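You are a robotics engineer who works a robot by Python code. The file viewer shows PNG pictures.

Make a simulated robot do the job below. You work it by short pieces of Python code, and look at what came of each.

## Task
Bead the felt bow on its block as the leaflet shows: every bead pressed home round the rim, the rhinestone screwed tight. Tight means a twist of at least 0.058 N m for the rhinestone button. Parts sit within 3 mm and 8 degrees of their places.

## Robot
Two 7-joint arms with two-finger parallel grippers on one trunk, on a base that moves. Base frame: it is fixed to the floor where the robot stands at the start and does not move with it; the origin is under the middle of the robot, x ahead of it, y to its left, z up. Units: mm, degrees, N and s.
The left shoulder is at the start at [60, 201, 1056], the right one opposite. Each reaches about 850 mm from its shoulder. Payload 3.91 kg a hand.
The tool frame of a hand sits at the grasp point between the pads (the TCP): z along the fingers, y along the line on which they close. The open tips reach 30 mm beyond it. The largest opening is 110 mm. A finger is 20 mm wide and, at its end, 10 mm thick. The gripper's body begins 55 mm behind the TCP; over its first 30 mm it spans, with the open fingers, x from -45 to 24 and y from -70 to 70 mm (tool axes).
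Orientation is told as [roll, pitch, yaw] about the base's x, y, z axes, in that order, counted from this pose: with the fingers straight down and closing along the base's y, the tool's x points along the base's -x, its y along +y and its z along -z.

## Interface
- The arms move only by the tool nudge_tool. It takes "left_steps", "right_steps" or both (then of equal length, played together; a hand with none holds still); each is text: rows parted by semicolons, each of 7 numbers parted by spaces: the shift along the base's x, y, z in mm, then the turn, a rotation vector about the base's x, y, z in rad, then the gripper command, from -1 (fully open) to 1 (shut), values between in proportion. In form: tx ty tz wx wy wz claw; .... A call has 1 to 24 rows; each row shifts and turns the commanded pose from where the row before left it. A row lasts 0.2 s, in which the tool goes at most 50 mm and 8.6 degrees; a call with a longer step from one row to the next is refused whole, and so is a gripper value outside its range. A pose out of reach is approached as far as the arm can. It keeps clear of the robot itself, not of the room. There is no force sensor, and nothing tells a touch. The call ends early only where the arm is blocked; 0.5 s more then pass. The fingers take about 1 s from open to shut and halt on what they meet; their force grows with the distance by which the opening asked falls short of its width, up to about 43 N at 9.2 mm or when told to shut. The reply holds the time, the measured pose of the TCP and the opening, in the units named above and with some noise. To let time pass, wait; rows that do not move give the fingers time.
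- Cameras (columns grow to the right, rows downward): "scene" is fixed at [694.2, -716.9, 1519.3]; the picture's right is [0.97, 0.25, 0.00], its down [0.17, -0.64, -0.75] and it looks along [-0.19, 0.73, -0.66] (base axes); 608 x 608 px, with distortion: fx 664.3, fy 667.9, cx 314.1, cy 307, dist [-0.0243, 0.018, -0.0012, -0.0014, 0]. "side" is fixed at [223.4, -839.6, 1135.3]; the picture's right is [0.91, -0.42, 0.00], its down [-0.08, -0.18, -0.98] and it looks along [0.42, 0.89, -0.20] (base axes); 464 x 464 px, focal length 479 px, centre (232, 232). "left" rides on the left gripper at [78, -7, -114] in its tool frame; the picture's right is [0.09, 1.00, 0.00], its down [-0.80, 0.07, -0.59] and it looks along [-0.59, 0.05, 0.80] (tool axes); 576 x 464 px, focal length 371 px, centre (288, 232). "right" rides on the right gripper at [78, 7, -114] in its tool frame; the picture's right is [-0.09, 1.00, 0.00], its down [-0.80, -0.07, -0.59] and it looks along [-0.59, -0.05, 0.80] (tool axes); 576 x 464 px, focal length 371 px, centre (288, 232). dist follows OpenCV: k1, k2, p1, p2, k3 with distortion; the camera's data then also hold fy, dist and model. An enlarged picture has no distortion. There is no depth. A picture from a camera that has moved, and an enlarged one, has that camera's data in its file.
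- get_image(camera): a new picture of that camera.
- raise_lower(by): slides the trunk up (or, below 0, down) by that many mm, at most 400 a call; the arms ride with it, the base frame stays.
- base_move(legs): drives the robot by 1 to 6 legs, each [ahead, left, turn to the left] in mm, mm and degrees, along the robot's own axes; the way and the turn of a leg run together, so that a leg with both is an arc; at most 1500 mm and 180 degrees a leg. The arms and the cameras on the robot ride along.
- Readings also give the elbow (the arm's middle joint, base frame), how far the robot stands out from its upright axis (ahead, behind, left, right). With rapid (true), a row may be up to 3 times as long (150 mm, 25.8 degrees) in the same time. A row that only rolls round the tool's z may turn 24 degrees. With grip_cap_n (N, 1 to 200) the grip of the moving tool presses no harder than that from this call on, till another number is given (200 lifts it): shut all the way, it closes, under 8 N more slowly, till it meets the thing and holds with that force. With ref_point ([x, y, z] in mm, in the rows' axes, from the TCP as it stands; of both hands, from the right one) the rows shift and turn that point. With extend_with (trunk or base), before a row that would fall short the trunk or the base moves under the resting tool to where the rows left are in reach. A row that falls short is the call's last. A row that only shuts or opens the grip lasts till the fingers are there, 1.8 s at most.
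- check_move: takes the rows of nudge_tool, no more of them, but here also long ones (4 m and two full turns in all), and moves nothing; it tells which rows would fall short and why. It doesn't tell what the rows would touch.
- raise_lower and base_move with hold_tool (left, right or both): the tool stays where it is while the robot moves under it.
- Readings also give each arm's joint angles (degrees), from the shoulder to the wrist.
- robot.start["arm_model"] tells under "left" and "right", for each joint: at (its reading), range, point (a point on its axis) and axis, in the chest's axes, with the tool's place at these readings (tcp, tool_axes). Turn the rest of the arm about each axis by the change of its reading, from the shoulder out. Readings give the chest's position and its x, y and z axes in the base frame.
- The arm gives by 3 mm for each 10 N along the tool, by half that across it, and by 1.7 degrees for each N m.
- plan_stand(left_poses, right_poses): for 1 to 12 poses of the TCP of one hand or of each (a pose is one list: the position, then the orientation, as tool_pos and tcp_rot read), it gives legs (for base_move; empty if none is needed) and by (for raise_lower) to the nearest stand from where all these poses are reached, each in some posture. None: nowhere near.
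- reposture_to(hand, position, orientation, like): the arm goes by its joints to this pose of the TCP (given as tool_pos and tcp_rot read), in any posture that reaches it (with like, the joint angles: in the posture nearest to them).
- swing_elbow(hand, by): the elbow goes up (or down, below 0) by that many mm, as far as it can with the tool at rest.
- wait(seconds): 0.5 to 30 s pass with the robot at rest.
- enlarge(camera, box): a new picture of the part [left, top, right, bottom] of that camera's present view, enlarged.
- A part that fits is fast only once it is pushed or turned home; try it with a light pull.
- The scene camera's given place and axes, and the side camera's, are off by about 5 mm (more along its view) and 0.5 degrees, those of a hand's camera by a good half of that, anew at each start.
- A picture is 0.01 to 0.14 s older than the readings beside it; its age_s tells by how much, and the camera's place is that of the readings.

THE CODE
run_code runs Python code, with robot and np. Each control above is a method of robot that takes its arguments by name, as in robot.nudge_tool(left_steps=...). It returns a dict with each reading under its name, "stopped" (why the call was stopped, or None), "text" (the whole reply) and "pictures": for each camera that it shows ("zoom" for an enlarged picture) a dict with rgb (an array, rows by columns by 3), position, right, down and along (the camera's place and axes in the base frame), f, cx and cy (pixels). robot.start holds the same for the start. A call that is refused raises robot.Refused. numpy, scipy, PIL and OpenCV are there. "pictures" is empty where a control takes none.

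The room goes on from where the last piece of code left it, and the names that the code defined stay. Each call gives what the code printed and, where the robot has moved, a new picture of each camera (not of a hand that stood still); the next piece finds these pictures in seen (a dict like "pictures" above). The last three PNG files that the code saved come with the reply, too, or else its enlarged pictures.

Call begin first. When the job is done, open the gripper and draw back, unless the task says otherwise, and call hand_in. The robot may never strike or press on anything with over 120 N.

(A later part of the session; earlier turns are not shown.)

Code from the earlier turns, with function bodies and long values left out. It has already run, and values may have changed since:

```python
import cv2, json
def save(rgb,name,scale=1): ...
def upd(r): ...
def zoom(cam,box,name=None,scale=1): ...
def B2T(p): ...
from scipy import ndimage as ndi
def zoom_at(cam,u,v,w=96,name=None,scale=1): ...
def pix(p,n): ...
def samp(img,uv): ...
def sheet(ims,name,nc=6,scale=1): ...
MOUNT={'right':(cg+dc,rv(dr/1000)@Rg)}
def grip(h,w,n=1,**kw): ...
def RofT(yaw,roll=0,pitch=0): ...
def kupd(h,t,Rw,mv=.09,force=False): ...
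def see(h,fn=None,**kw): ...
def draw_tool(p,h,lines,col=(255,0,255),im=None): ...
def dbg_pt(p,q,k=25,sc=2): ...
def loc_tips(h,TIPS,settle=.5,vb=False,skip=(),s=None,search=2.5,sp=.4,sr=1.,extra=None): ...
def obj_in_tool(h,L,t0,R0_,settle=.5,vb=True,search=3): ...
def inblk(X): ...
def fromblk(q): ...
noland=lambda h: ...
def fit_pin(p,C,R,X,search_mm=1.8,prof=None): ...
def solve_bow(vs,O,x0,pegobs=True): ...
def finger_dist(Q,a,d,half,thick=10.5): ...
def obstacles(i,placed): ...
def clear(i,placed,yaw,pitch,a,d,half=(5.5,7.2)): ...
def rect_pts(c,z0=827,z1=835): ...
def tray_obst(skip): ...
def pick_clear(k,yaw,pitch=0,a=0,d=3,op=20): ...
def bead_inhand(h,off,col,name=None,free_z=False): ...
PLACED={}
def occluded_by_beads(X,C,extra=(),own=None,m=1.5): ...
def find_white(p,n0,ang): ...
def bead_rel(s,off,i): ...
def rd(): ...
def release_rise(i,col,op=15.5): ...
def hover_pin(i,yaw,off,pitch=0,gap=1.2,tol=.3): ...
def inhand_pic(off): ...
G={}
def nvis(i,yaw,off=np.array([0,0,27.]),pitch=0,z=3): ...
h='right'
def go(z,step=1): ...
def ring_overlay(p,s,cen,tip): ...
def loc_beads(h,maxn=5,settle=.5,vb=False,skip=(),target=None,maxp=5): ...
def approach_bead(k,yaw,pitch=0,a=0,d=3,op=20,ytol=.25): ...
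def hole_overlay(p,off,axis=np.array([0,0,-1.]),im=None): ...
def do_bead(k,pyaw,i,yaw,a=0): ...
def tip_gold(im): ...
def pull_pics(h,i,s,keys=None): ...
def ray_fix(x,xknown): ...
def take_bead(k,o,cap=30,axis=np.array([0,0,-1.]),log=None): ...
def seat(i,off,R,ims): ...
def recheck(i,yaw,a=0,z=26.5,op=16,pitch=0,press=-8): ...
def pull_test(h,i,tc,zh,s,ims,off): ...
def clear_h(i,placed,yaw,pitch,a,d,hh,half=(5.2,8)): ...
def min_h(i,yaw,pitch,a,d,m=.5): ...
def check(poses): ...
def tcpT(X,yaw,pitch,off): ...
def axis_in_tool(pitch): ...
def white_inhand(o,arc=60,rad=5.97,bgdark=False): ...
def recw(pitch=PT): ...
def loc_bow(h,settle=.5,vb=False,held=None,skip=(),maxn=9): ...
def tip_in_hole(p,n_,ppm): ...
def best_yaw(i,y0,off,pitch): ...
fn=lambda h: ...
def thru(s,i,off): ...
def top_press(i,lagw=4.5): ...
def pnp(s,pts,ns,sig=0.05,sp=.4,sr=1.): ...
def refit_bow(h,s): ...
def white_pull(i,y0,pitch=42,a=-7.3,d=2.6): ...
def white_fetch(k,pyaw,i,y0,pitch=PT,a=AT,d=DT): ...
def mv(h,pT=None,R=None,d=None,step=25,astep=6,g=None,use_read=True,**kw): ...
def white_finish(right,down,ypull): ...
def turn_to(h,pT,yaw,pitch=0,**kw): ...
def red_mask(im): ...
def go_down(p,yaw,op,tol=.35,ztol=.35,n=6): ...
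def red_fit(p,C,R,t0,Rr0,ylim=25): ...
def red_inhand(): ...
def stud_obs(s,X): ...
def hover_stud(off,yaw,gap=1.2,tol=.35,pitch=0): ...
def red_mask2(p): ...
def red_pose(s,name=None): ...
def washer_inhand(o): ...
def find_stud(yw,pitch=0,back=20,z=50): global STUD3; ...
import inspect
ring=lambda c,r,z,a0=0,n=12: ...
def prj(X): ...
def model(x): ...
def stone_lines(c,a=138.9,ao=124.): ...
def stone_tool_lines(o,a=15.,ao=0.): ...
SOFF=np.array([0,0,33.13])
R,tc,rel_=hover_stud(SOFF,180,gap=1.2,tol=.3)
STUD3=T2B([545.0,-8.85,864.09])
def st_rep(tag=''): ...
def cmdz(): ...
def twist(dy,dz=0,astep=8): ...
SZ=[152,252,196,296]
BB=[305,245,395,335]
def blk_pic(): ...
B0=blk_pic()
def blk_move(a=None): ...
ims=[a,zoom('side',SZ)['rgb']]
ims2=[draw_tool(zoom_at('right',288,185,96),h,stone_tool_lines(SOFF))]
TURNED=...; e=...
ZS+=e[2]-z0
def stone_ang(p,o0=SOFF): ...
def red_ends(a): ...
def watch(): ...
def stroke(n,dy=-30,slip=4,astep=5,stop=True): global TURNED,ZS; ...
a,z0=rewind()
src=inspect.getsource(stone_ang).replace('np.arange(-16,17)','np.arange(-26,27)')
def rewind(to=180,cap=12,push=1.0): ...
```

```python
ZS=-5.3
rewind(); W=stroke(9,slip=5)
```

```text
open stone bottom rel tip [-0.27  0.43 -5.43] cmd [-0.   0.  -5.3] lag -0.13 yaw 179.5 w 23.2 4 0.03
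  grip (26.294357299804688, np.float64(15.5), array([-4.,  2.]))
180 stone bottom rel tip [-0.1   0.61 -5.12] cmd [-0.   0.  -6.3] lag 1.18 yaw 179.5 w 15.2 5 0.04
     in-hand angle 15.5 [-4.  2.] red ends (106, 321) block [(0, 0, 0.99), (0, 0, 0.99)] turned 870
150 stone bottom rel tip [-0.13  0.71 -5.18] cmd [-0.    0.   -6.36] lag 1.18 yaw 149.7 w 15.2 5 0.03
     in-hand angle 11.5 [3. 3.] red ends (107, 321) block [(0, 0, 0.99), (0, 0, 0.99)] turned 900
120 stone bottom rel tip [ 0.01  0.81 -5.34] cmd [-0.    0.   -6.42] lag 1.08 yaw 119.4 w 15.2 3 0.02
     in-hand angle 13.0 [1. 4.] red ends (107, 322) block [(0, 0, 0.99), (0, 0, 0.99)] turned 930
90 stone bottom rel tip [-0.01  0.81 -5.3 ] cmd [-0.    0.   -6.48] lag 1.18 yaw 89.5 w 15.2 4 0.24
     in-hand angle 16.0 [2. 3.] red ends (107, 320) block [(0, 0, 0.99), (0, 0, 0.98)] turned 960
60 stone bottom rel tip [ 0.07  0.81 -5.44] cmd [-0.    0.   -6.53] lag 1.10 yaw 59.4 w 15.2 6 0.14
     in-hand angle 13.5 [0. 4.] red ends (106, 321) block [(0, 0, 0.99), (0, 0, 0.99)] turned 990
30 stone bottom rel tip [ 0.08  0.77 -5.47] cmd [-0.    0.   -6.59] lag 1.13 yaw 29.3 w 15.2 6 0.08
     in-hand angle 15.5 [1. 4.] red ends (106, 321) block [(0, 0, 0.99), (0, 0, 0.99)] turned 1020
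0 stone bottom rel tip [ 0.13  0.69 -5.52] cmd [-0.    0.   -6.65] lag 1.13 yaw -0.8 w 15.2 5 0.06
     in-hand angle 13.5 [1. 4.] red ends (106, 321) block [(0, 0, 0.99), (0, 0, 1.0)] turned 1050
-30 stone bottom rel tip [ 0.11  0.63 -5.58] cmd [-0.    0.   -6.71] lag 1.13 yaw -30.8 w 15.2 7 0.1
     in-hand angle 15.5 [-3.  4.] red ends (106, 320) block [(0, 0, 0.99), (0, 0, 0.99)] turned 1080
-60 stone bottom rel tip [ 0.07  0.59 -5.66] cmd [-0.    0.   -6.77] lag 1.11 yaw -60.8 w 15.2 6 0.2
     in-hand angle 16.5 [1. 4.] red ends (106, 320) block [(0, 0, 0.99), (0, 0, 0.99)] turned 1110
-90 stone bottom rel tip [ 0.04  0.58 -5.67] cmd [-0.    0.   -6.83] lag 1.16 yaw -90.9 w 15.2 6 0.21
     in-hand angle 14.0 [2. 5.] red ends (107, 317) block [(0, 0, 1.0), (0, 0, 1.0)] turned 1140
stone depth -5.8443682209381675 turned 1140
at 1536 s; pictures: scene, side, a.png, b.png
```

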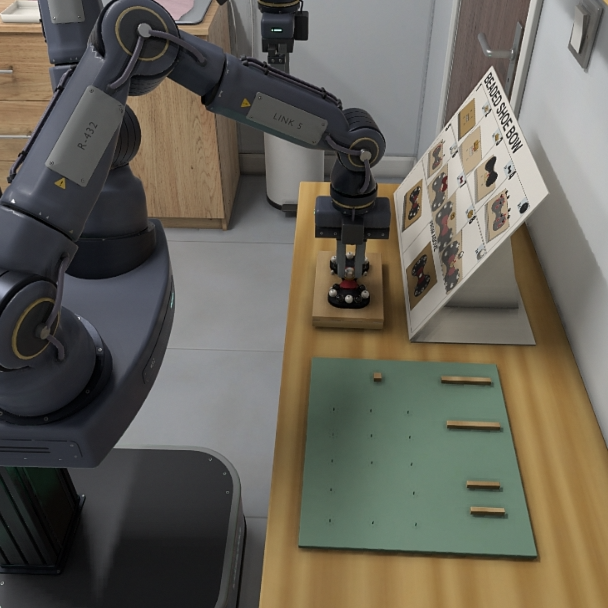

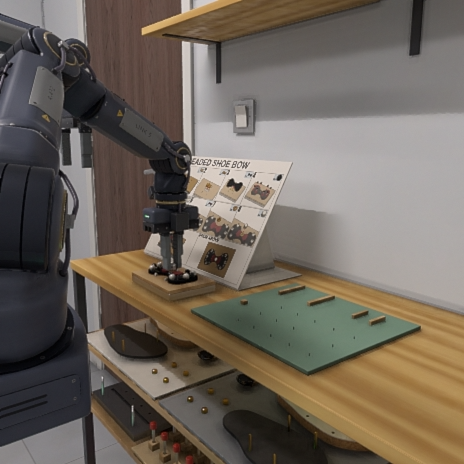

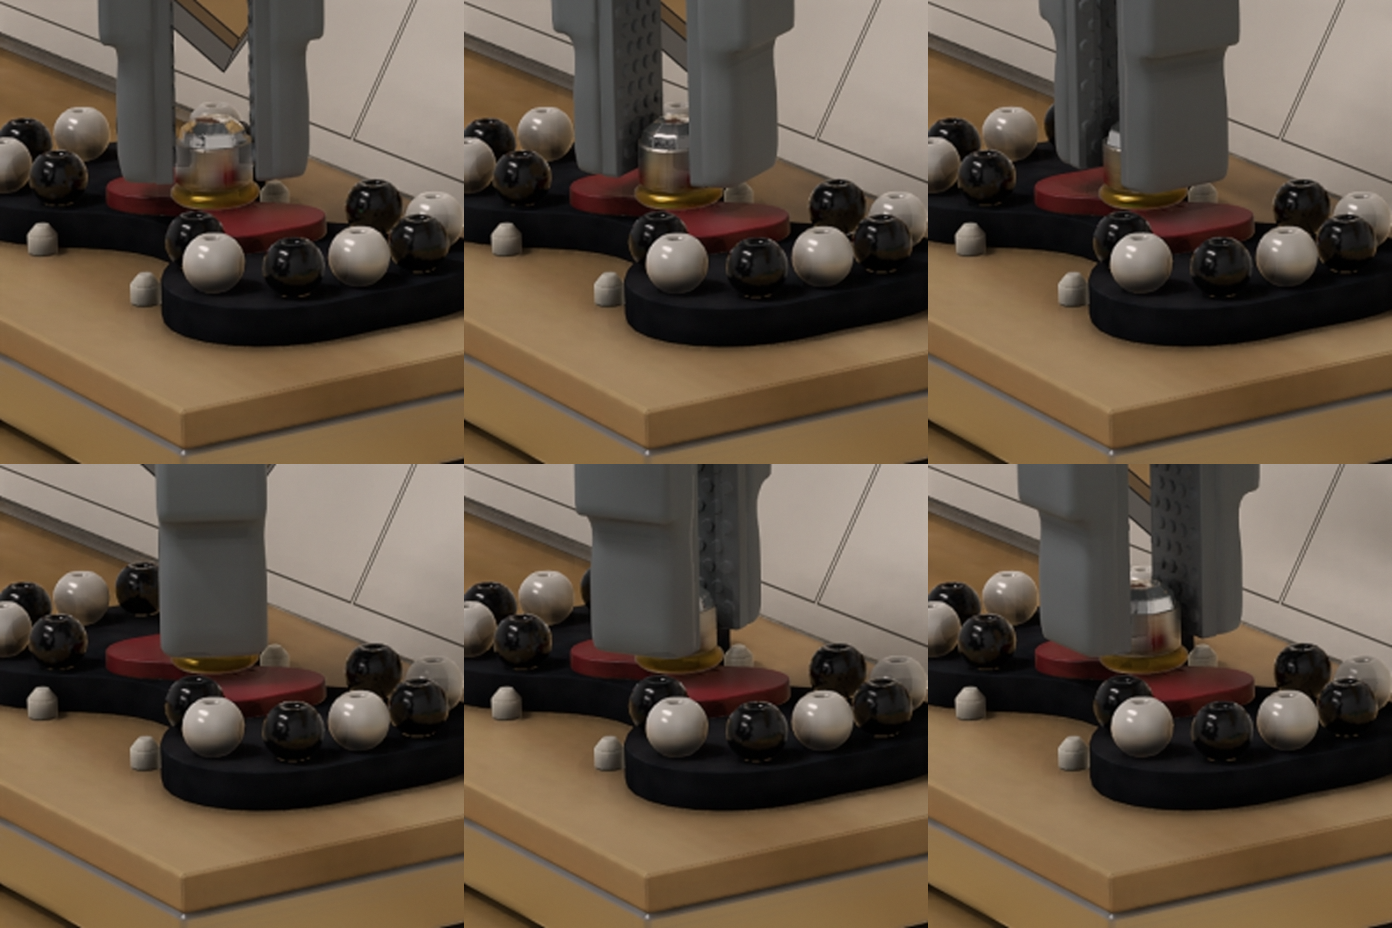

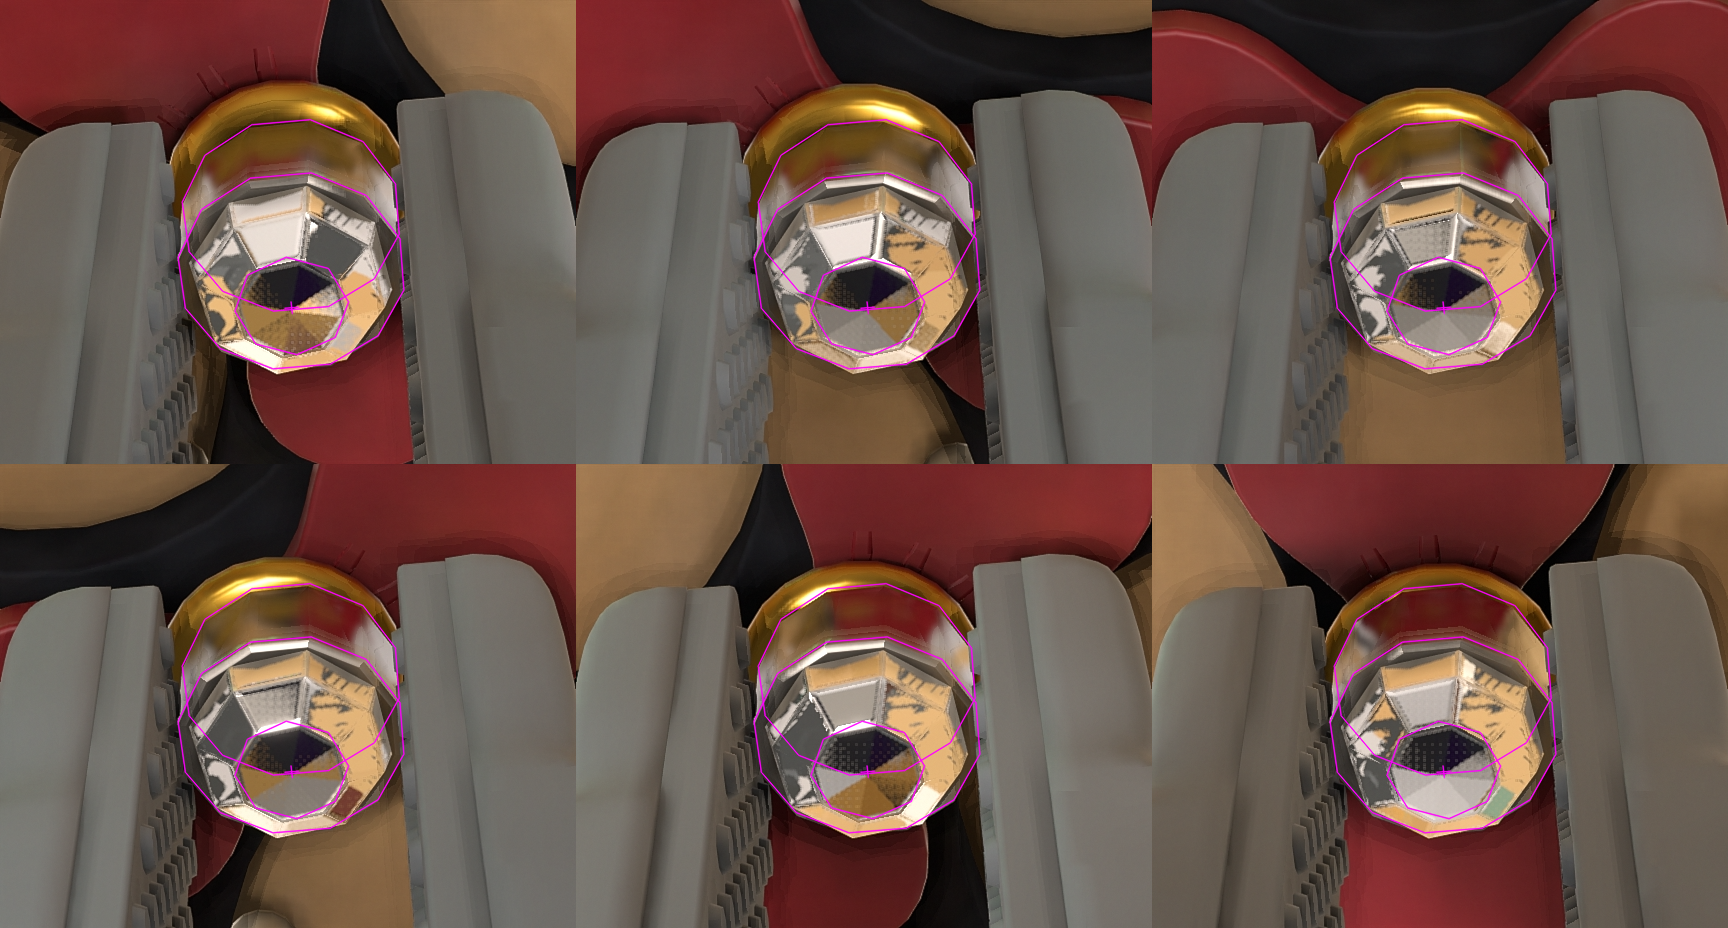

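```python
ZS=-5.8
rewind(); W=stroke(18,dy=-15,slip=6,astep=3)
```

```text
open stone bottom rel tip [-0.03 -0.   -4.96] cmd [-0.   0.  -5.8] lag 0.84 yaw 179.3 w 23.2 4 0.08
open stone bottom rel tip [-0.36  0.48 -5.88] cmd [-0.   0.  -5.8] lag -0.08 yaw 179.8 w 23.2 4 0.04
open stone bottom rel tip [ 0.47  0.17 -5.95] cmd [-0.   0.  -5.8] lag -0.15 yaw 179.8 w 23.2 4 0.04
  grip (26.505399703979492, np.float64(16.5), array([-4.,  7.]))
180 stone bottom rel tip [ 0.35  0.67 -5.65] cmd [-0.   0.  -6.8] lag 1.15 yaw 179.7 w 15.1 4 0.06
     in-hand angle 15.0 [ 4. 10.] red ends (106, 321) block [(0, 0, 0.99), (0, 0, 0.99)] turned 1140
165 stone bottom rel tip [ 0.32  0.6  -5.66] cmd [-0.    0.   -6.83] lag 1.17 yaw 165.1 w 15.1 5 0.04
     in-hand angle 15.0 [4. 8.] red ends (106, 321) block [(0, 0, 0.99), (0, 0, 0.99)] turned 1155
150 stone bottom rel tip [ 0.29  0.51 -5.69] cmd [-0.    0.   -6.86] lag 1.17 yaw 149.9 w 15.1 7 0.15
     in-hand angle 13.0 [3. 9.] red ends (106, 321) block [(0, 0, 0.99), (0, 0, 0.99)] turned 1170
135 stone bottom rel tip [ 0.24  0.45 -5.69] cmd [-0.    0.   -6.89] lag 1.19 yaw 135.0 w 15.1 6 0.16
     in-hand angle 13.0 [5. 8.] red ends (106, 317) block [(0, 0, 0.99), (0, 0, 0.99)] turned 1185
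120 stone bottom rel tip [ 0.13  0.39 -5.75] cmd [-0.    0.   -6.92] lag 1.17 yaw 120.1 w 15.1 5 0.23
     in-hand angle 14.0 [1. 9.] red ends (106, 317) block [(0, 0, 0.99), (0, 0, 0.99)] turned 1200
105 stone bottom rel tip [ 0.07  0.35 -5.7 ] cmd [-0.    0.   -6.95] lag 1.25 yaw 105.2 w 15.1 4 0.15
     in-hand angle 14.0 [-3.  8.] red ends (106, 316) block [(0, 0, 0.99), (0, 0, 0.99)] turned 1215
90 stone bottom rel tip [-0.04  0.34 -5.72] cmd [-0.    0.   -6.98] lag 1.25 yaw 90.5 w 15.1 5 0.2
     in-hand angle 16.5 [ 3. 10.] red ends (106, 318) block [(0, 0, 0.99), (0, 0, 0.98)] turned 1230
75 stone bottom rel tip [-0.17  0.34 -5.72] cmd [-0.  0. -7.] lag 1.29 yaw 75.2 w 15.1 6 0.17
     in-hand angle 15.0 [ 2. 10.] red ends (106, 320) block [(0, 0, 0.99), (0, 0, 0.98)] turned 1245
60 stone bottom rel tip [-0.12  0.36 -5.92] cmd [-0.    0.   -7.03] lag 1.11 yaw 60.5 w 15.1 6 0.16
     in-hand angle 14.0 [ 0. 10.] red ends (107, 319) block [(0, 0, 0.99), (0, 0, 0.99)] turned 1260
45 stone bottom rel tip [-0.19  0.42 -5.98] cmd [-0.    0.   -7.06] lag 1.09 yaw 45.2 w 15.1 6 0.1
     in-hand angle 11.5 [2. 9.] red ends (107, 320) block [(0, 0, 0.99), (0, 0, 0.99)] turned 1275
30 stone bottom rel tip [-0.15  0.48 -6.05] cmd [-0.    0.   -7.09] lag 1.04 yaw 30.5 w 15.1 6 0.09
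     in-hand angle 15.0 [ 2. 11.] red ends (107, 319) block [(0, 0, 0.99), (0, 0, 0.99)] turned 1290
15 stone bottom rel tip [-0.18  0.58 -6.06] cmd [-0.    0.   -7.12] lag 1.06 yaw 15.2 w 15.1 5 0.04
     in-hand angle 14.0 [ 2. 11.] red ends (107, 316) block [(0, 0, 0.99), (0, 0, 1.0)] turned 1305
0 stone bottom rel tip [-0.18  0.6  -6.1 ] cmd [-0.    0.   -7.15] lag 1.05 yaw 0.2 w 15.1 5 0.07
     in-hand angle 13.5 [ 2. 11.] red ends (107, 319) block [(0, 0, 0.99), (0, 0, 0.99)] turned 1320
-15 stone bottom rel tip [-0.08  0.69 -6.22] cmd [-0.    0.   -7.18] lag 0.96 yaw -14.9 w 15.1 5 0.03
     in-hand angle 13.0 [ 1. 11.] red ends (107, 318) block [(0, 0, 0.99), (0, 0, 0.99)] turned 1335
-30 stone bottom rel tip [-0.08  0.76 -6.31] cmd [-0.    0.   -7.21] lag 0.90 yaw -29.8 w 15.1 7 0.1
     in-hand angle 13.5 [-1. 12.] red ends (107, 318) block [(0, 0, 0.99), (0, 0, 0.99)] turned 1350
-45 stone bottom rel tip [-0.    0.76 -6.43] cmd [-0.    0.   -7.24] lag 0.81 yaw -44.5 w 15.1 6 0.2
     in-hand angle 13.5 [-2. 13.] red ends (107, 317) block [(0, 0, 0.99), (0, 0, 0.99)] turned 1365
-60 stone bottom rel tip [ 0.17  0.72 -6.51] cmd [-0.    0.   -7.27] lag 0.76 yaw -59.8 w 15.1 6 0.2
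     in-hand angle 14.0 [ 2. 11.] red ends (108, 317) block [(0, 0, 0.99), (0, 0, 0.99)] turned 1380
-75 stone bottom rel tip [ 0.21  0.63 -6.56] cmd [-0.   0.  -7.3] lag 0.74 yaw -74.6 w 15.0 6 0.19
     in-hand angle 12.5 [ 2. 10.] red ends (107, 314) block [(0, 0, 1.0), (0, 0, 1.0)] turned 1395
RED
stone depth -6.712793549502112 turned 1395
at 1585 s; pictures: scene, right, side, a.png, b.png
```

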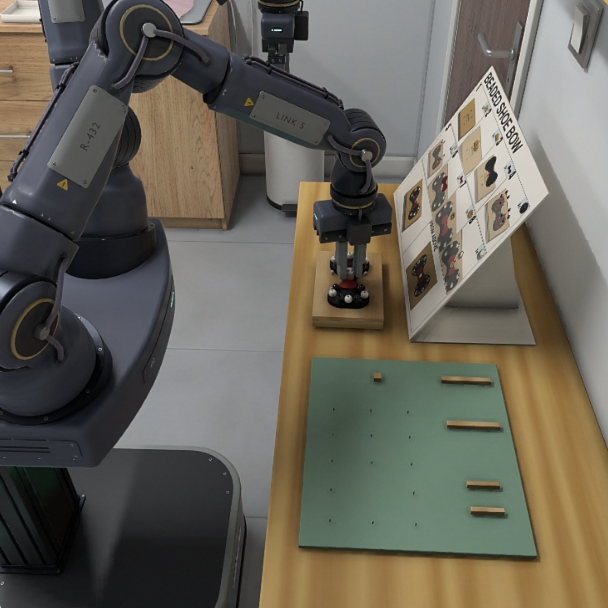

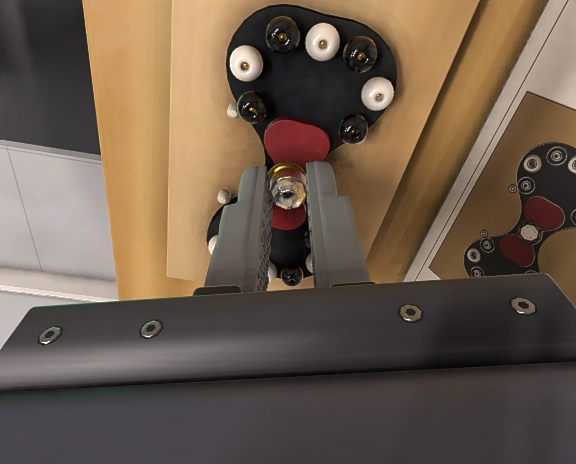

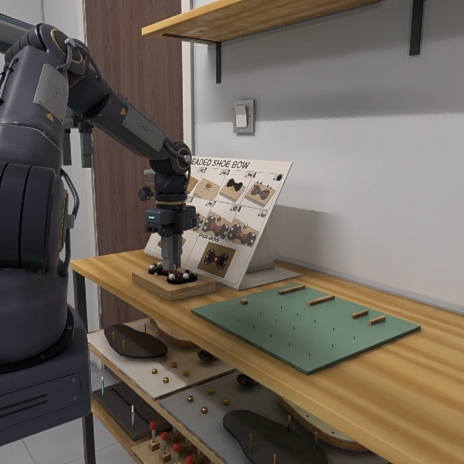

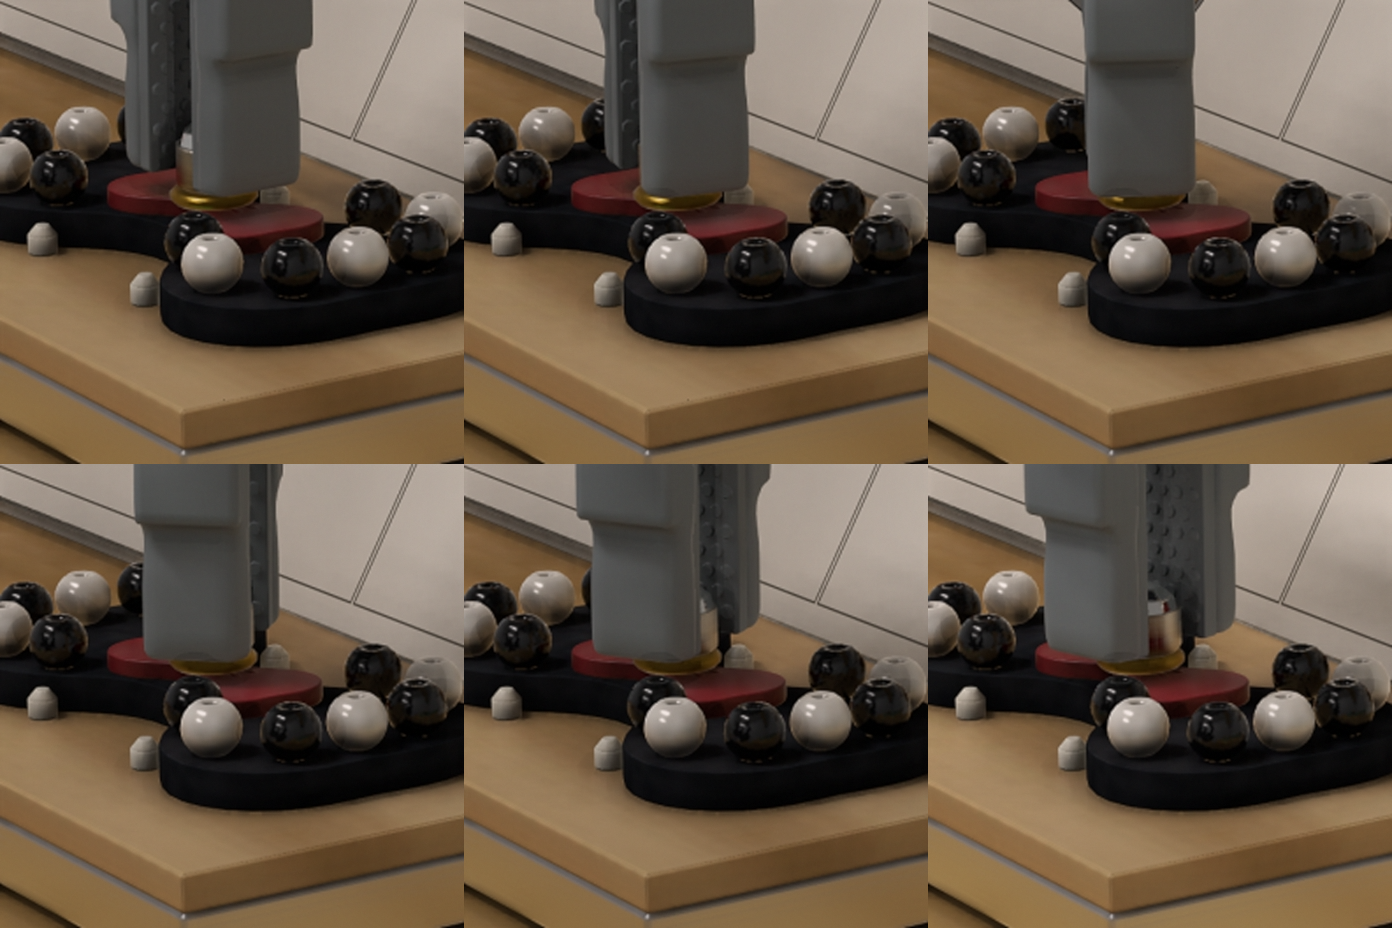

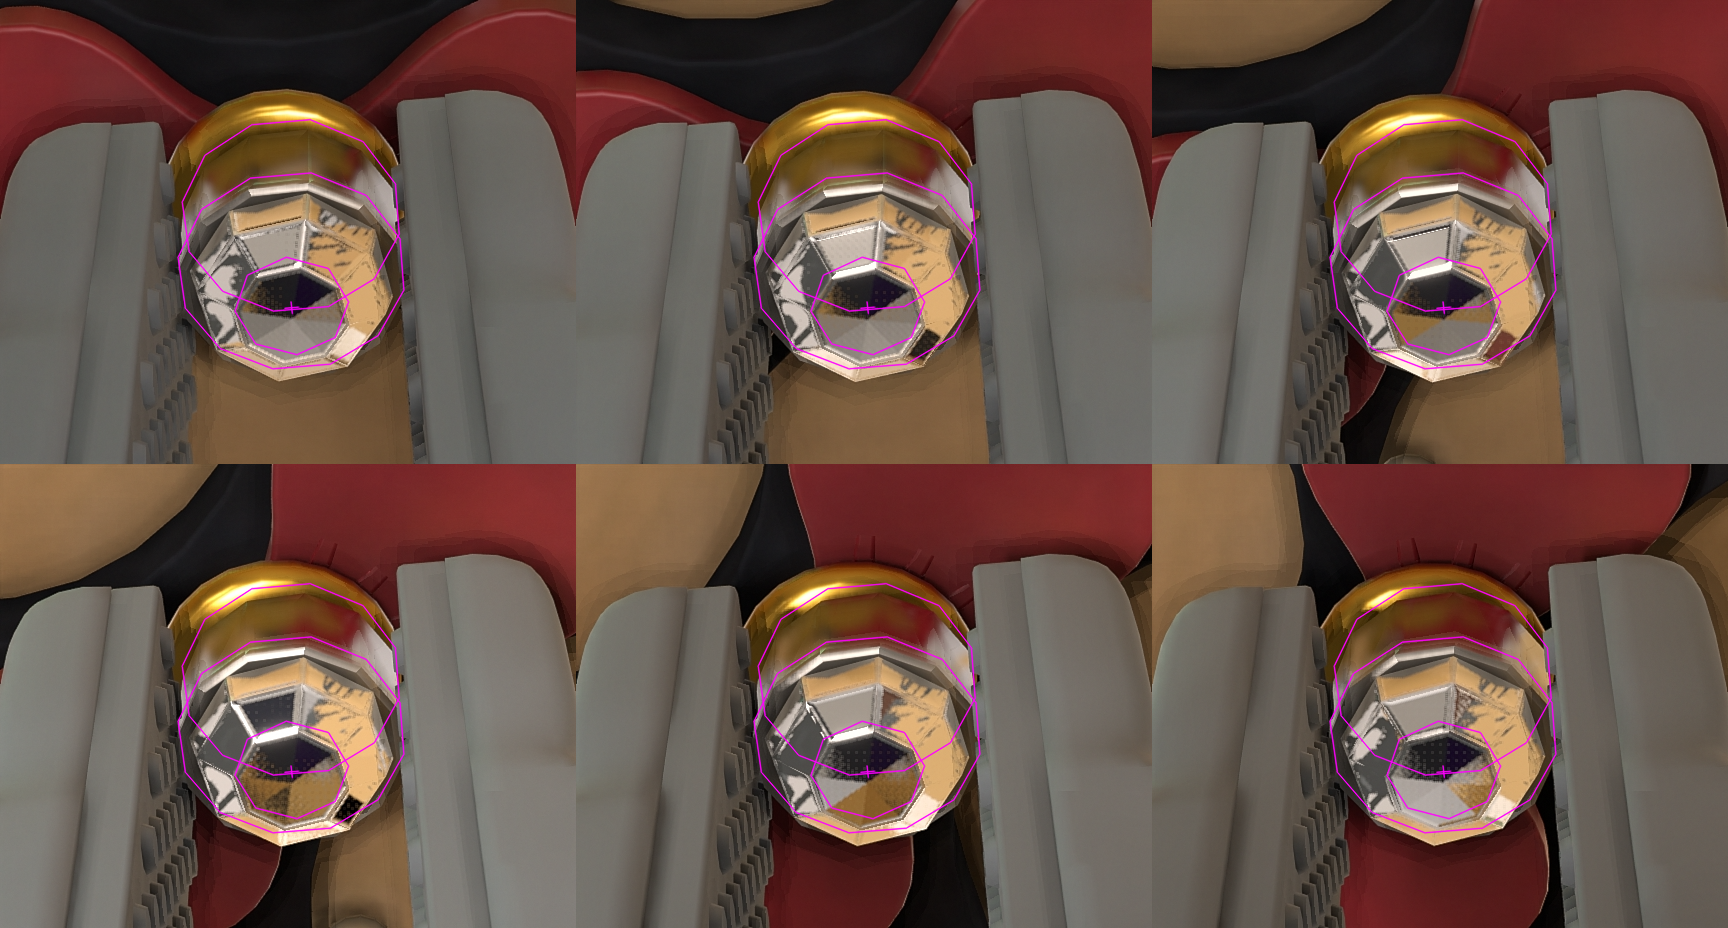

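```python
def let_go_look(tag):
    mv(h,tc(ZS),RofT(G['yaw']),step=1.5,use_read=False); grip(h,26,2); upd(robot.wait(seconds=.5))
    mv(h,d=(0,0,20),step=6); mv(h,d=(0,0,20),step=10,g=1-2*80/110)
    turn_to(h,B2T(STUD3)+[20,0,60],0)
    s=see(h,lambda h: refit_bow(h,loc_bow(h,vb=True))); a=red_pose(s,tag+'.png')
    w=np.array([B2T(PLACED[i][1]) for i in (1,3,5,8,10,12)]); print(w.round(2)); return s
ZS=-6.4
print({i:PLACED[i][0] for i in PLACED})
s=let_go_look('a')
zoom('side',[158,254,188,284],'b.png',2); save(blk_pic(),'c.png',1.5)
```

```text
{0: 'k', 6: 'k', 2: 'k', 4: 'k', 7: 'k', 13: 'k', 9: 'k', 11: 'k', 8: 'w', 12: 'w', 1: 'w', 5: 'w', 10: 'w', 3: 'w'}
  pnp ['w3', 'w5', 'k6', 'w8', 'w10', 'w12', 'k13'] [-0.9   0.66  0.3   0.11  0.01 -2.63] err [0.01 0.   0.15 0.03 0.04 0.04 0.11]
  bow moved [ 0.59 -0.33  0.16]
  red heading -4.23 (block -1.71 ) centre off stud [-0.19 -0.38] [42220, 44388]
[[572.47  34.25 856.61]
 [547.72  47.95 856.61]
 [522.    36.18 856.61]
 [569.13 -53.41 856.61]
 [543.41 -65.18 856.61]
 [518.66 -51.48 856.61]]
at 1592 s; pictures: scene, right, side, a.png, b.png, c.png
```

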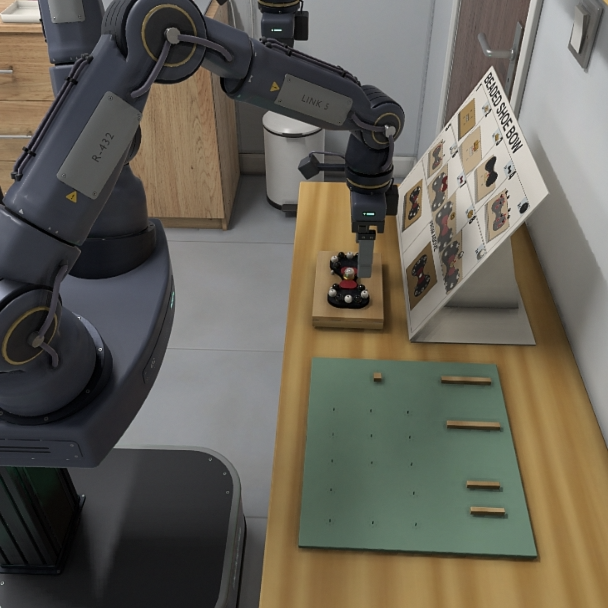

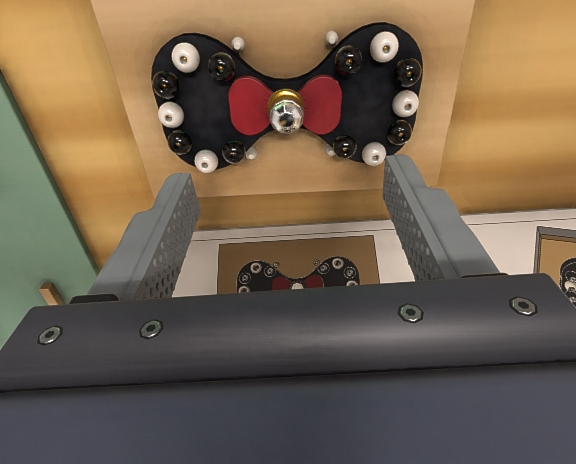

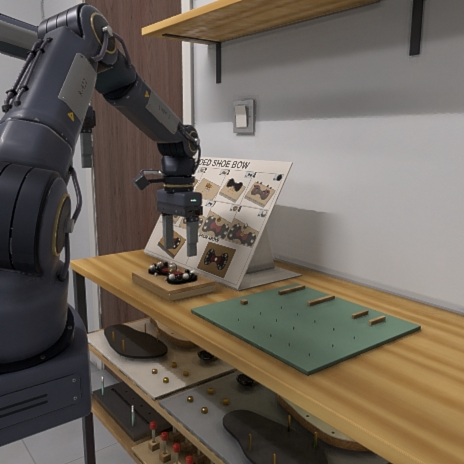

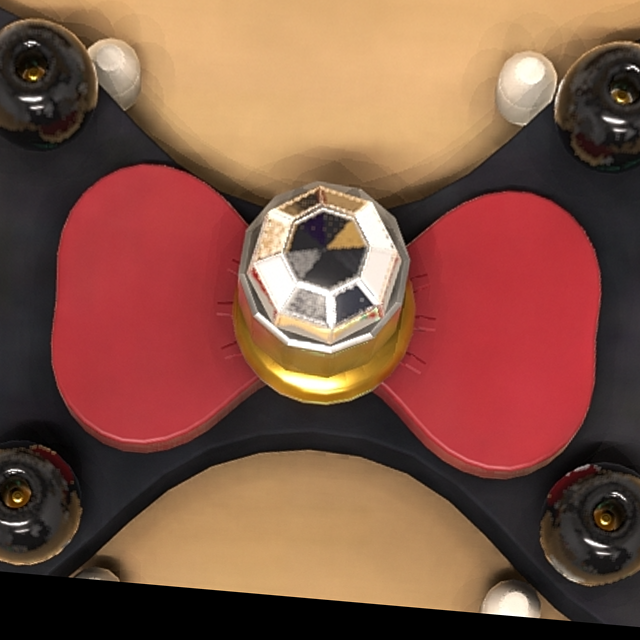

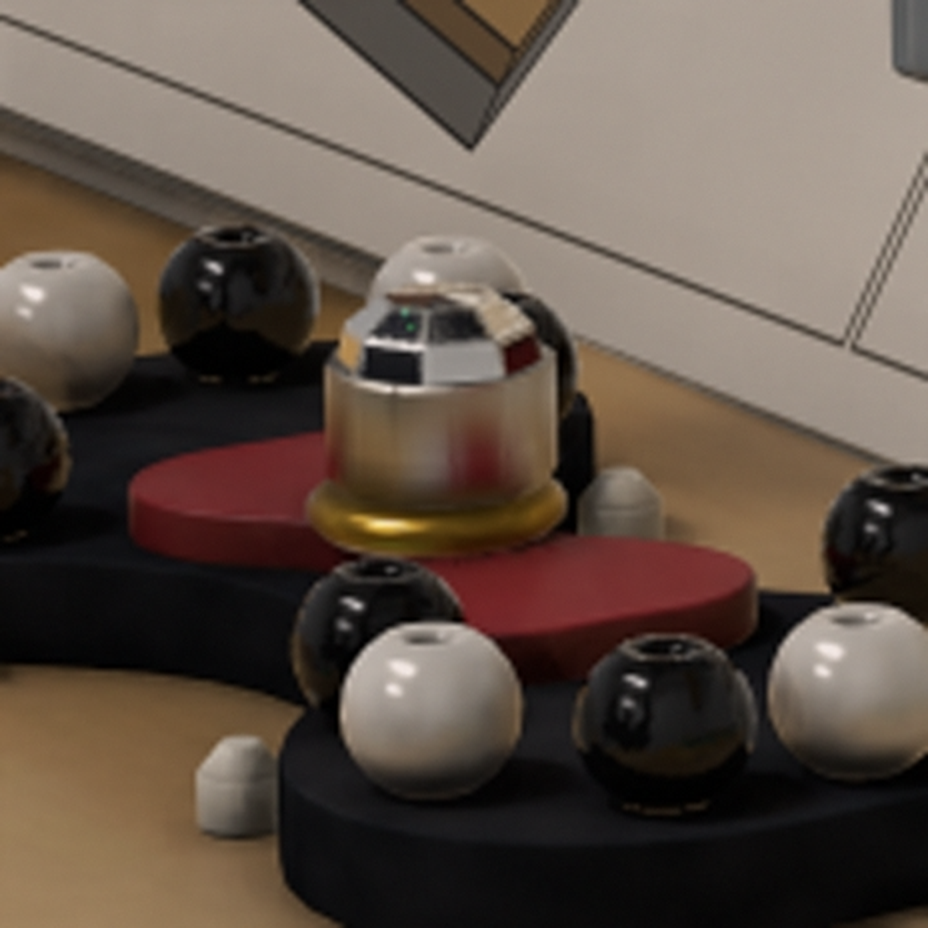

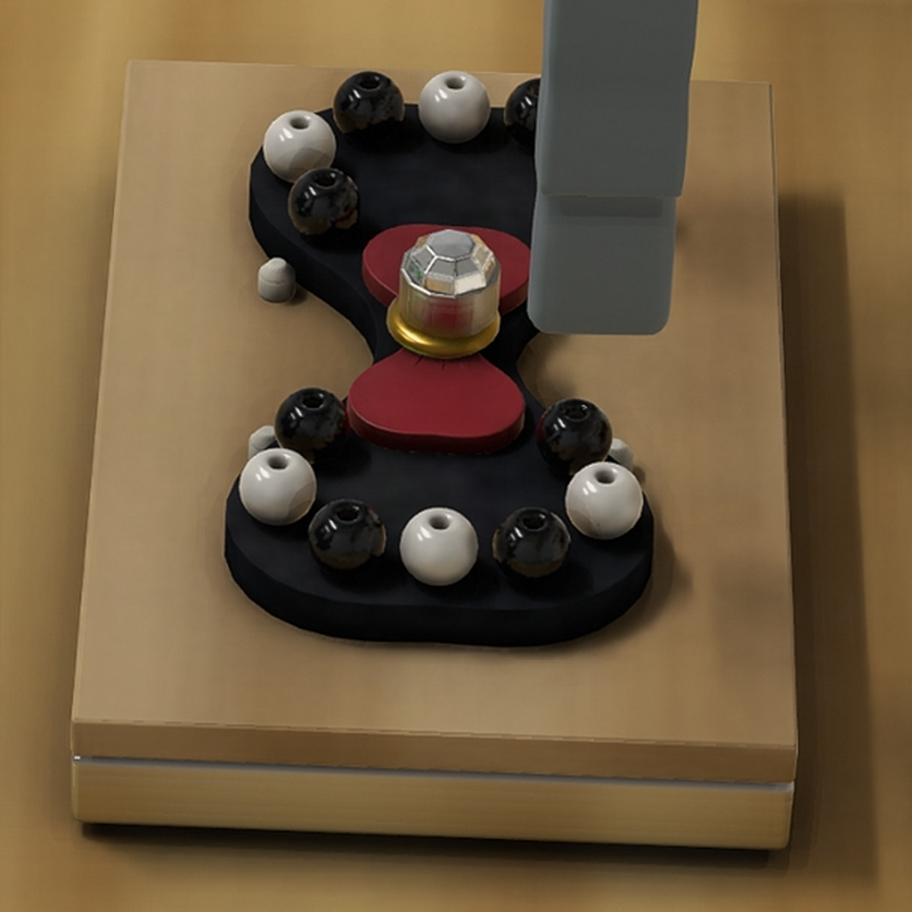

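```python
def red_ends(a):
    a=a.astype(float); r=ndi.gaussian_filter(a[...,0]-a[...,1],.8); out=[]
    for rows,xs,sg in ((slice(188,200),slice(96,122),1),(slice(217,226),slice(300,330),-1)):
        g=sg*np.gradient(r[rows,xs].mean(0)); j=int(np.clip(g.argmax(),2,len(g)-3)); w=np.clip(g[j-2:j+3],0,None); out.append(round(float(xs.start+j+(w*np.arange(-2,3)).sum()/w.sum()),1))
    return tuple(out)
re0=red_ends(zoom('side',SZ)['rgb']); RW0=re0[1]-re0[0]; print('ref',re0,[red_ends(w['a']) for w in W[::3]])
red_head=lambda re: -4.23+(re[1]-re[0]-RW0)/2.4
def stroke(n,dy=-15,slip=6,astep=5,stop=True,lim=-7):
    global TURNED,ZS
    W=[watch()]
    for i in range(n):
        twist(dy,dy*.7/360,astep=astep); TURNED-=dy; w=watch(); W.append(w); print('     red heading %.1f'%red_head(w['re']))
        da=(w['ang']-W[0]['ang']+22.5)%45-22.5
        if stop and abs(da)>slip: print('SLIP'); break
        if max(abs(v) for b in w['bm'] for v in b[:2])>3: print('BLOCK'); break
        if red_head(w['re'])<lim: print('RED'); break
    print('turned',TURNED)
    sheet([w['a'] for w in W[-6:]],'a.png',3); sheet([w['im'] for w in W[-6:]],'b.png',3); return W
def come_down(yaw):
    turn_to(h,tc(ZS+30),yaw,g=1-2*23/110); s=see(h,loc_bow); mv(h,tc(ZS+10),RofT(yaw),step=8); s=see(h,loc_bow); print(rel_(s))
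    mv(h,tc(ZS),RofT(yaw),step=4)
ZS=-6.3; come_down(165); rewind(165); W=stroke(12)
```

```text
ref (107.0, 317.9) [(105.9, 323.0), (105.9, 321.0), (106.1, 322.0), (106.2, 321.0), (107.0, 322.0), (107.0, 322.0)]
[-0.16 -0.6   3.77]
open stone bottom rel tip [ 0.04  0.09 -6.27] cmd [-0.   0.  -6.3] lag 0.03 yaw 165.0 w 23.1 6 0.1
  grip (26.780712127685547, np.float64(-21.5), array([  3., -11.]))
open stone bottom rel tip [-0.34  0.22 -5.65] cmd [-0.   0.  -6.3] lag 0.65 yaw 165.2 w 23.4 6 0.05
open stone bottom rel tip [ 0.5  -0.08 -6.24] cmd [-0.   0.  -6.3] lag 0.06 yaw 165.2 w 23.4 5 0.05
  grip (26.787416458129883, np.float64(-22.0), array([3., 5.]))
165 stone bottom rel tip [ 0.31  0.24 -6.78] cmd [-0.   0.  -7.3] lag 0.52 yaw 165.3 w 15.0 6 0.06
     in-hand angle -22.0 [3. 5.] red ends (106.0, 318.0) block [(0, 0, 0.99), (0, 0, 0.99)] turned 1395
150 stone bottom rel tip [ 0.31  0.32 -6.79] cmd [-0.    0.   -7.33] lag 0.54 yaw 150.8 w 15.0 7 0.17
     in-hand angle -21.0 [3. 7.] red ends (106.0, 316.0) block [(0, 0, 0.99), (0, 0, 0.99)] turned 1410
     red heading -4.6
135 stone bottom rel tip [ 0.33  0.32 -6.82] cmd [-0.    0.   -7.36] lag 0.54 yaw 135.9 w 15.0 6 0.16
     in-hand angle -18.5 [-8.  4.] red ends (106.0, 315.9) block [(0, 0, 0.99), (0, 0, 0.99)] turned 1425
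     red heading -4.6
120 stone bottom rel tip [ 0.44  0.37 -6.88] cmd [-0.    0.   -7.39] lag 0.51 yaw 120.8 w 15.0 6 0.16
     in-hand angle -20.5 [-5.  4.] red ends (106.0, 315.9) block [(0, 0, 0.99), (0, 0, 0.99)] turned 1440
     red heading -4.6
105 stone bottom rel tip [ 0.71 -0.03 -6.97] cmd [-0.    0.   -7.42] lag 0.45 yaw 105.8 w 15.3 6 0.22
     in-hand angle 13.0 [-4. 13.] red ends (106.0, 315.9) block [(0, 0, 0.99), (0, 0, 0.99)] turned 1455
     red heading -4.6
SLIP
turned 1455
at 1618 s; pictures: scene, right, side, a.png, b.png
```

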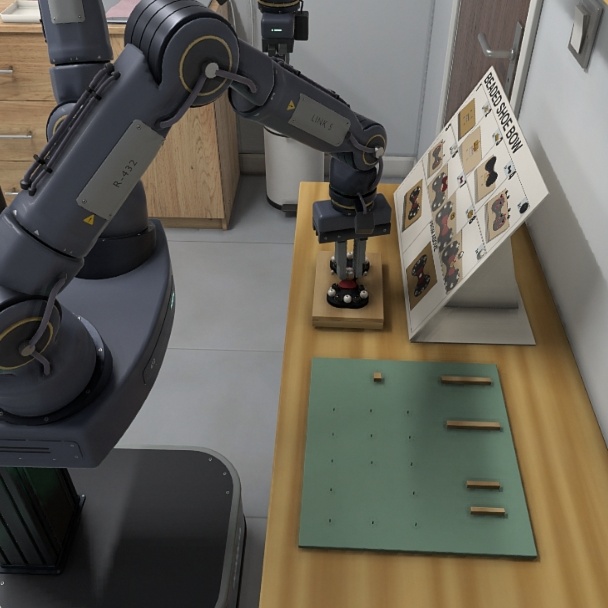

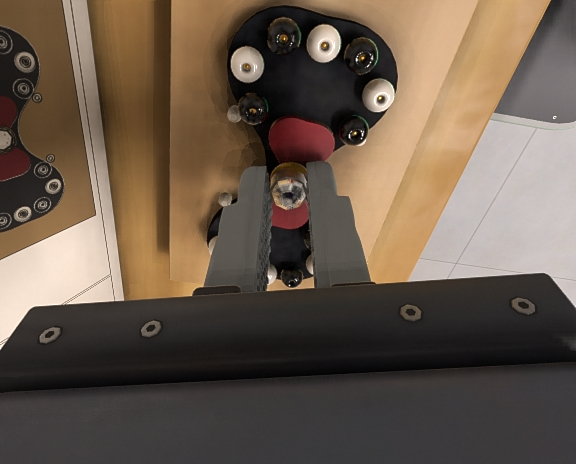

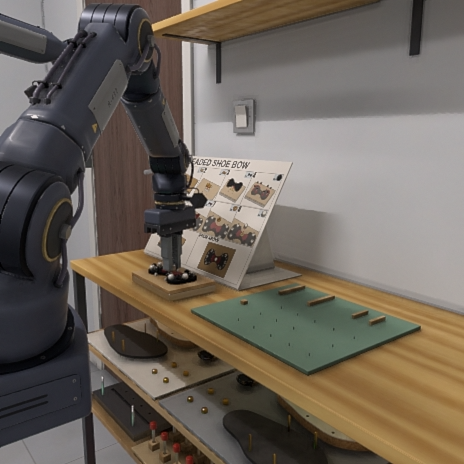

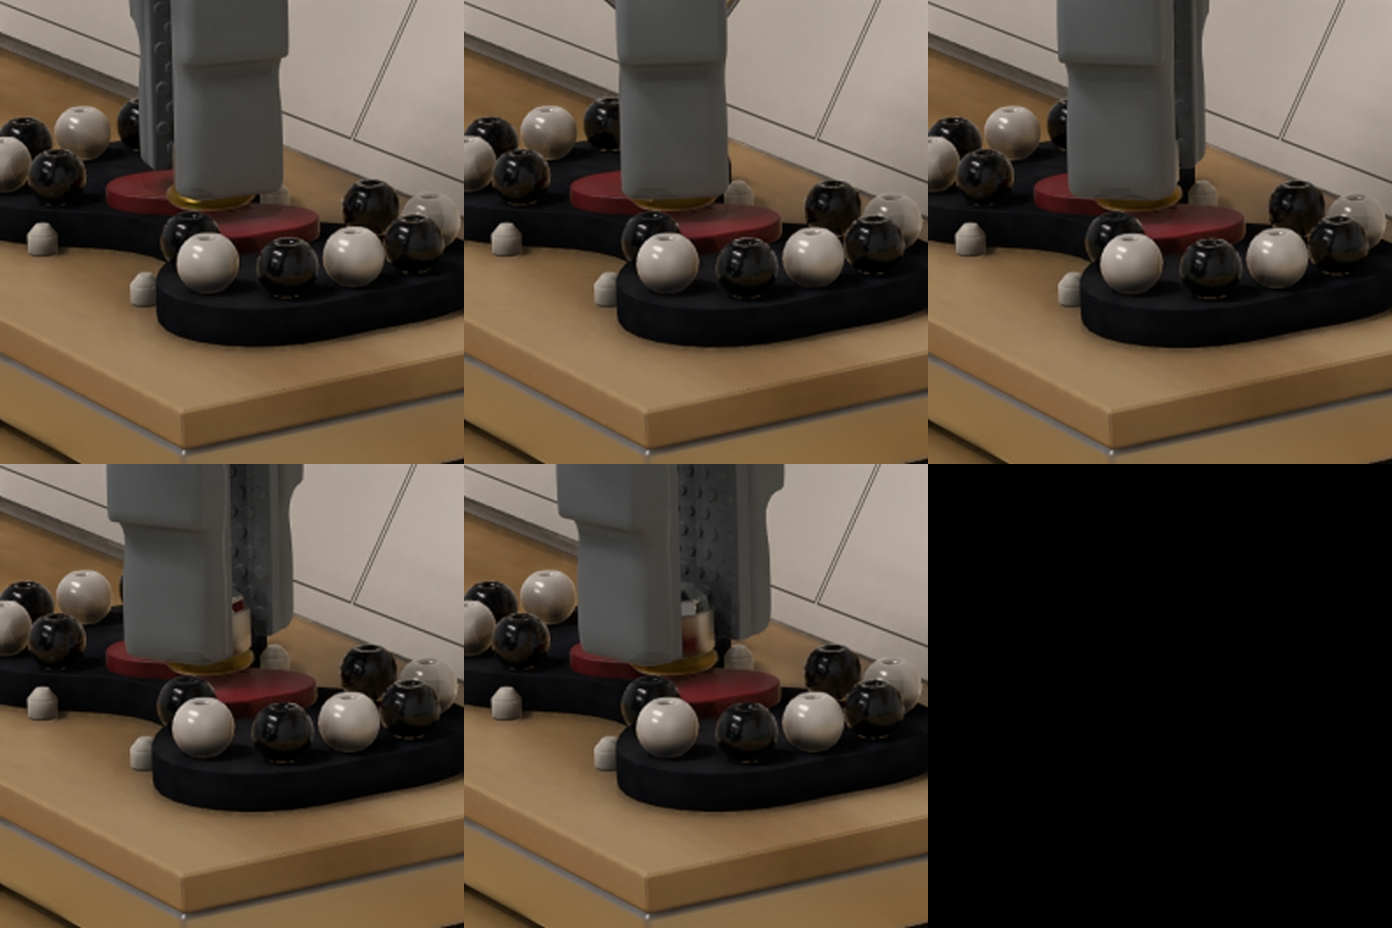

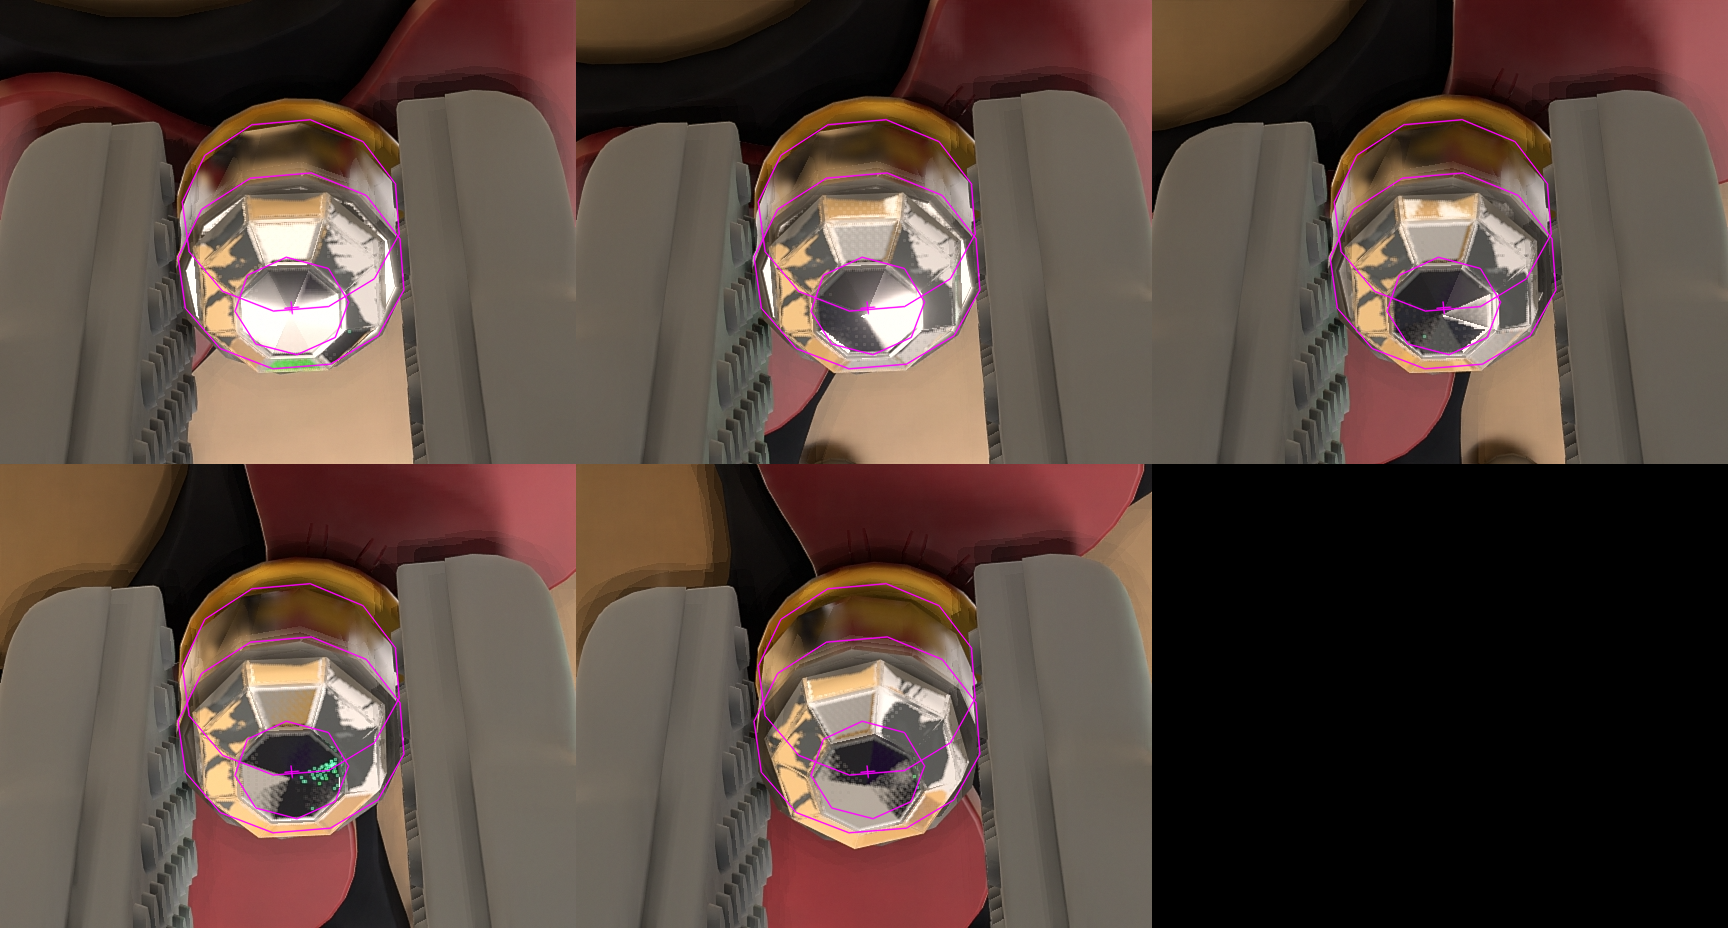

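```python
def stone_world():
    p=zoom_at('right',288,185,96); b=stone_ang(p); return b[1],round((G['yaw']-b[1])%45,1),b[2]
print('held',stone_world())
ZS=-6.4
mv(h,tc(ZS),RofT(G['yaw']),step=1.5,use_read=False); grip(h,23,2); upd(robot.wait(seconds=1.5)); print('let go',stone_world()); pa=zoom_at('right',288,185,96)['rgb']
rewind(105,cap=18); print('regripped',stone_world())
W=stroke(4,dy=-8,astep=2,stop=False)
print([round((y-w['ang'])%45,1) for y,w in zip(105-8*np.arange(len(W)),W)]); save(pa,'c.png')
```

```text
held (np.float64(13.0), np.float64(2.0), array([-4., 13.]))
let go (np.float64(13.0), np.float64(2.0), array([-7.,  5.]))
open stone bottom rel tip [ 0.55 -0.35 -5.79] cmd [-0.   0.  -6.4] lag 0.61 yaw 105.6 w 23.2 6 0.2
open stone bottom rel tip [ 0.68 -0.11 -6.61] cmd [-0.   0.  -6.4] lag -0.21 yaw 105.1 w 23.2 6 0.22
open stone bottom rel tip [ 0.62 -0.35 -5.72] cmd [-0.   0.  -6.4] lag 0.68 yaw 105.1 w 23.2 6 0.22
  grip (25.007774353027344, np.float64(11.5), array([-4.,  7.]))
regripped (np.float64(11.5), np.float64(3.5), array([-4.,  7.]))
105 stone bottom rel tip [ 0.48  0.61 -7.13] cmd [-0.   0.  -7.4] lag 0.27 yaw 104.1 w 14.8 6 0.24
     in-hand angle 11.5 [-4.  7.] red ends (103.1, 315.9) block [(0, 0, 0.99), (0, 0, 0.98)] turned 1455
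97 stone bottom rel tip [ 0.63  0.24 -7.37] cmd [-0.    0.   -7.42] lag 0.04 yaw 96.3 w 15.1 5 0.22
     in-hand angle 5.0 [-4. 13.] red ends (103.2, 315.1) block [(0, 0, 0.99), (0, 0, 0.98)] turned 1463
     red heading -3.8
89 stone bottom rel tip [ 0.66  0.32 -7.5 ] cmd [-0.    0.   -7.43] lag -0.07 yaw 89.5 w 15.1 5 0.25
     in-hand angle -2.0 [-4. 12.] red ends (105.9, 313.9) block [(0, 0, 0.99), (0, 0, 0.98)] turned 1471
     red heading -5.4
81 stone bottom rel tip [ 0.66  0.33 -7.59] cmd [-0.    0.   -7.45] lag -0.14 yaw 81.4 w 15.1 6 0.17
     in-hand angle -3.0 [-4. 13.] red ends (106.0, 313.0) block [(0, 0, 0.98), (0, 0, 0.98)] turned 1479
     red heading -5.9
73 stone bottom rel tip [ 0.66  0.39 -7.6 ] cmd [-0.    0.   -7.46] lag -0.13 yaw 73.5 w 15.1 6 0.19
     in-hand angle -2.0 [ 1. 14.] red ends (106.0, 313.9) block [(0, 0, 0.99), (0, 0, 0.98)] turned 1487
     red heading -5.5
turned 1487
[np.float64(3.5), np.float64(2.0), np.float64(1.0), np.float64(39.0), np.float64(30.0)]
at 1636 s; pictures: scene, right, side, a.png, b.png, c.png
```

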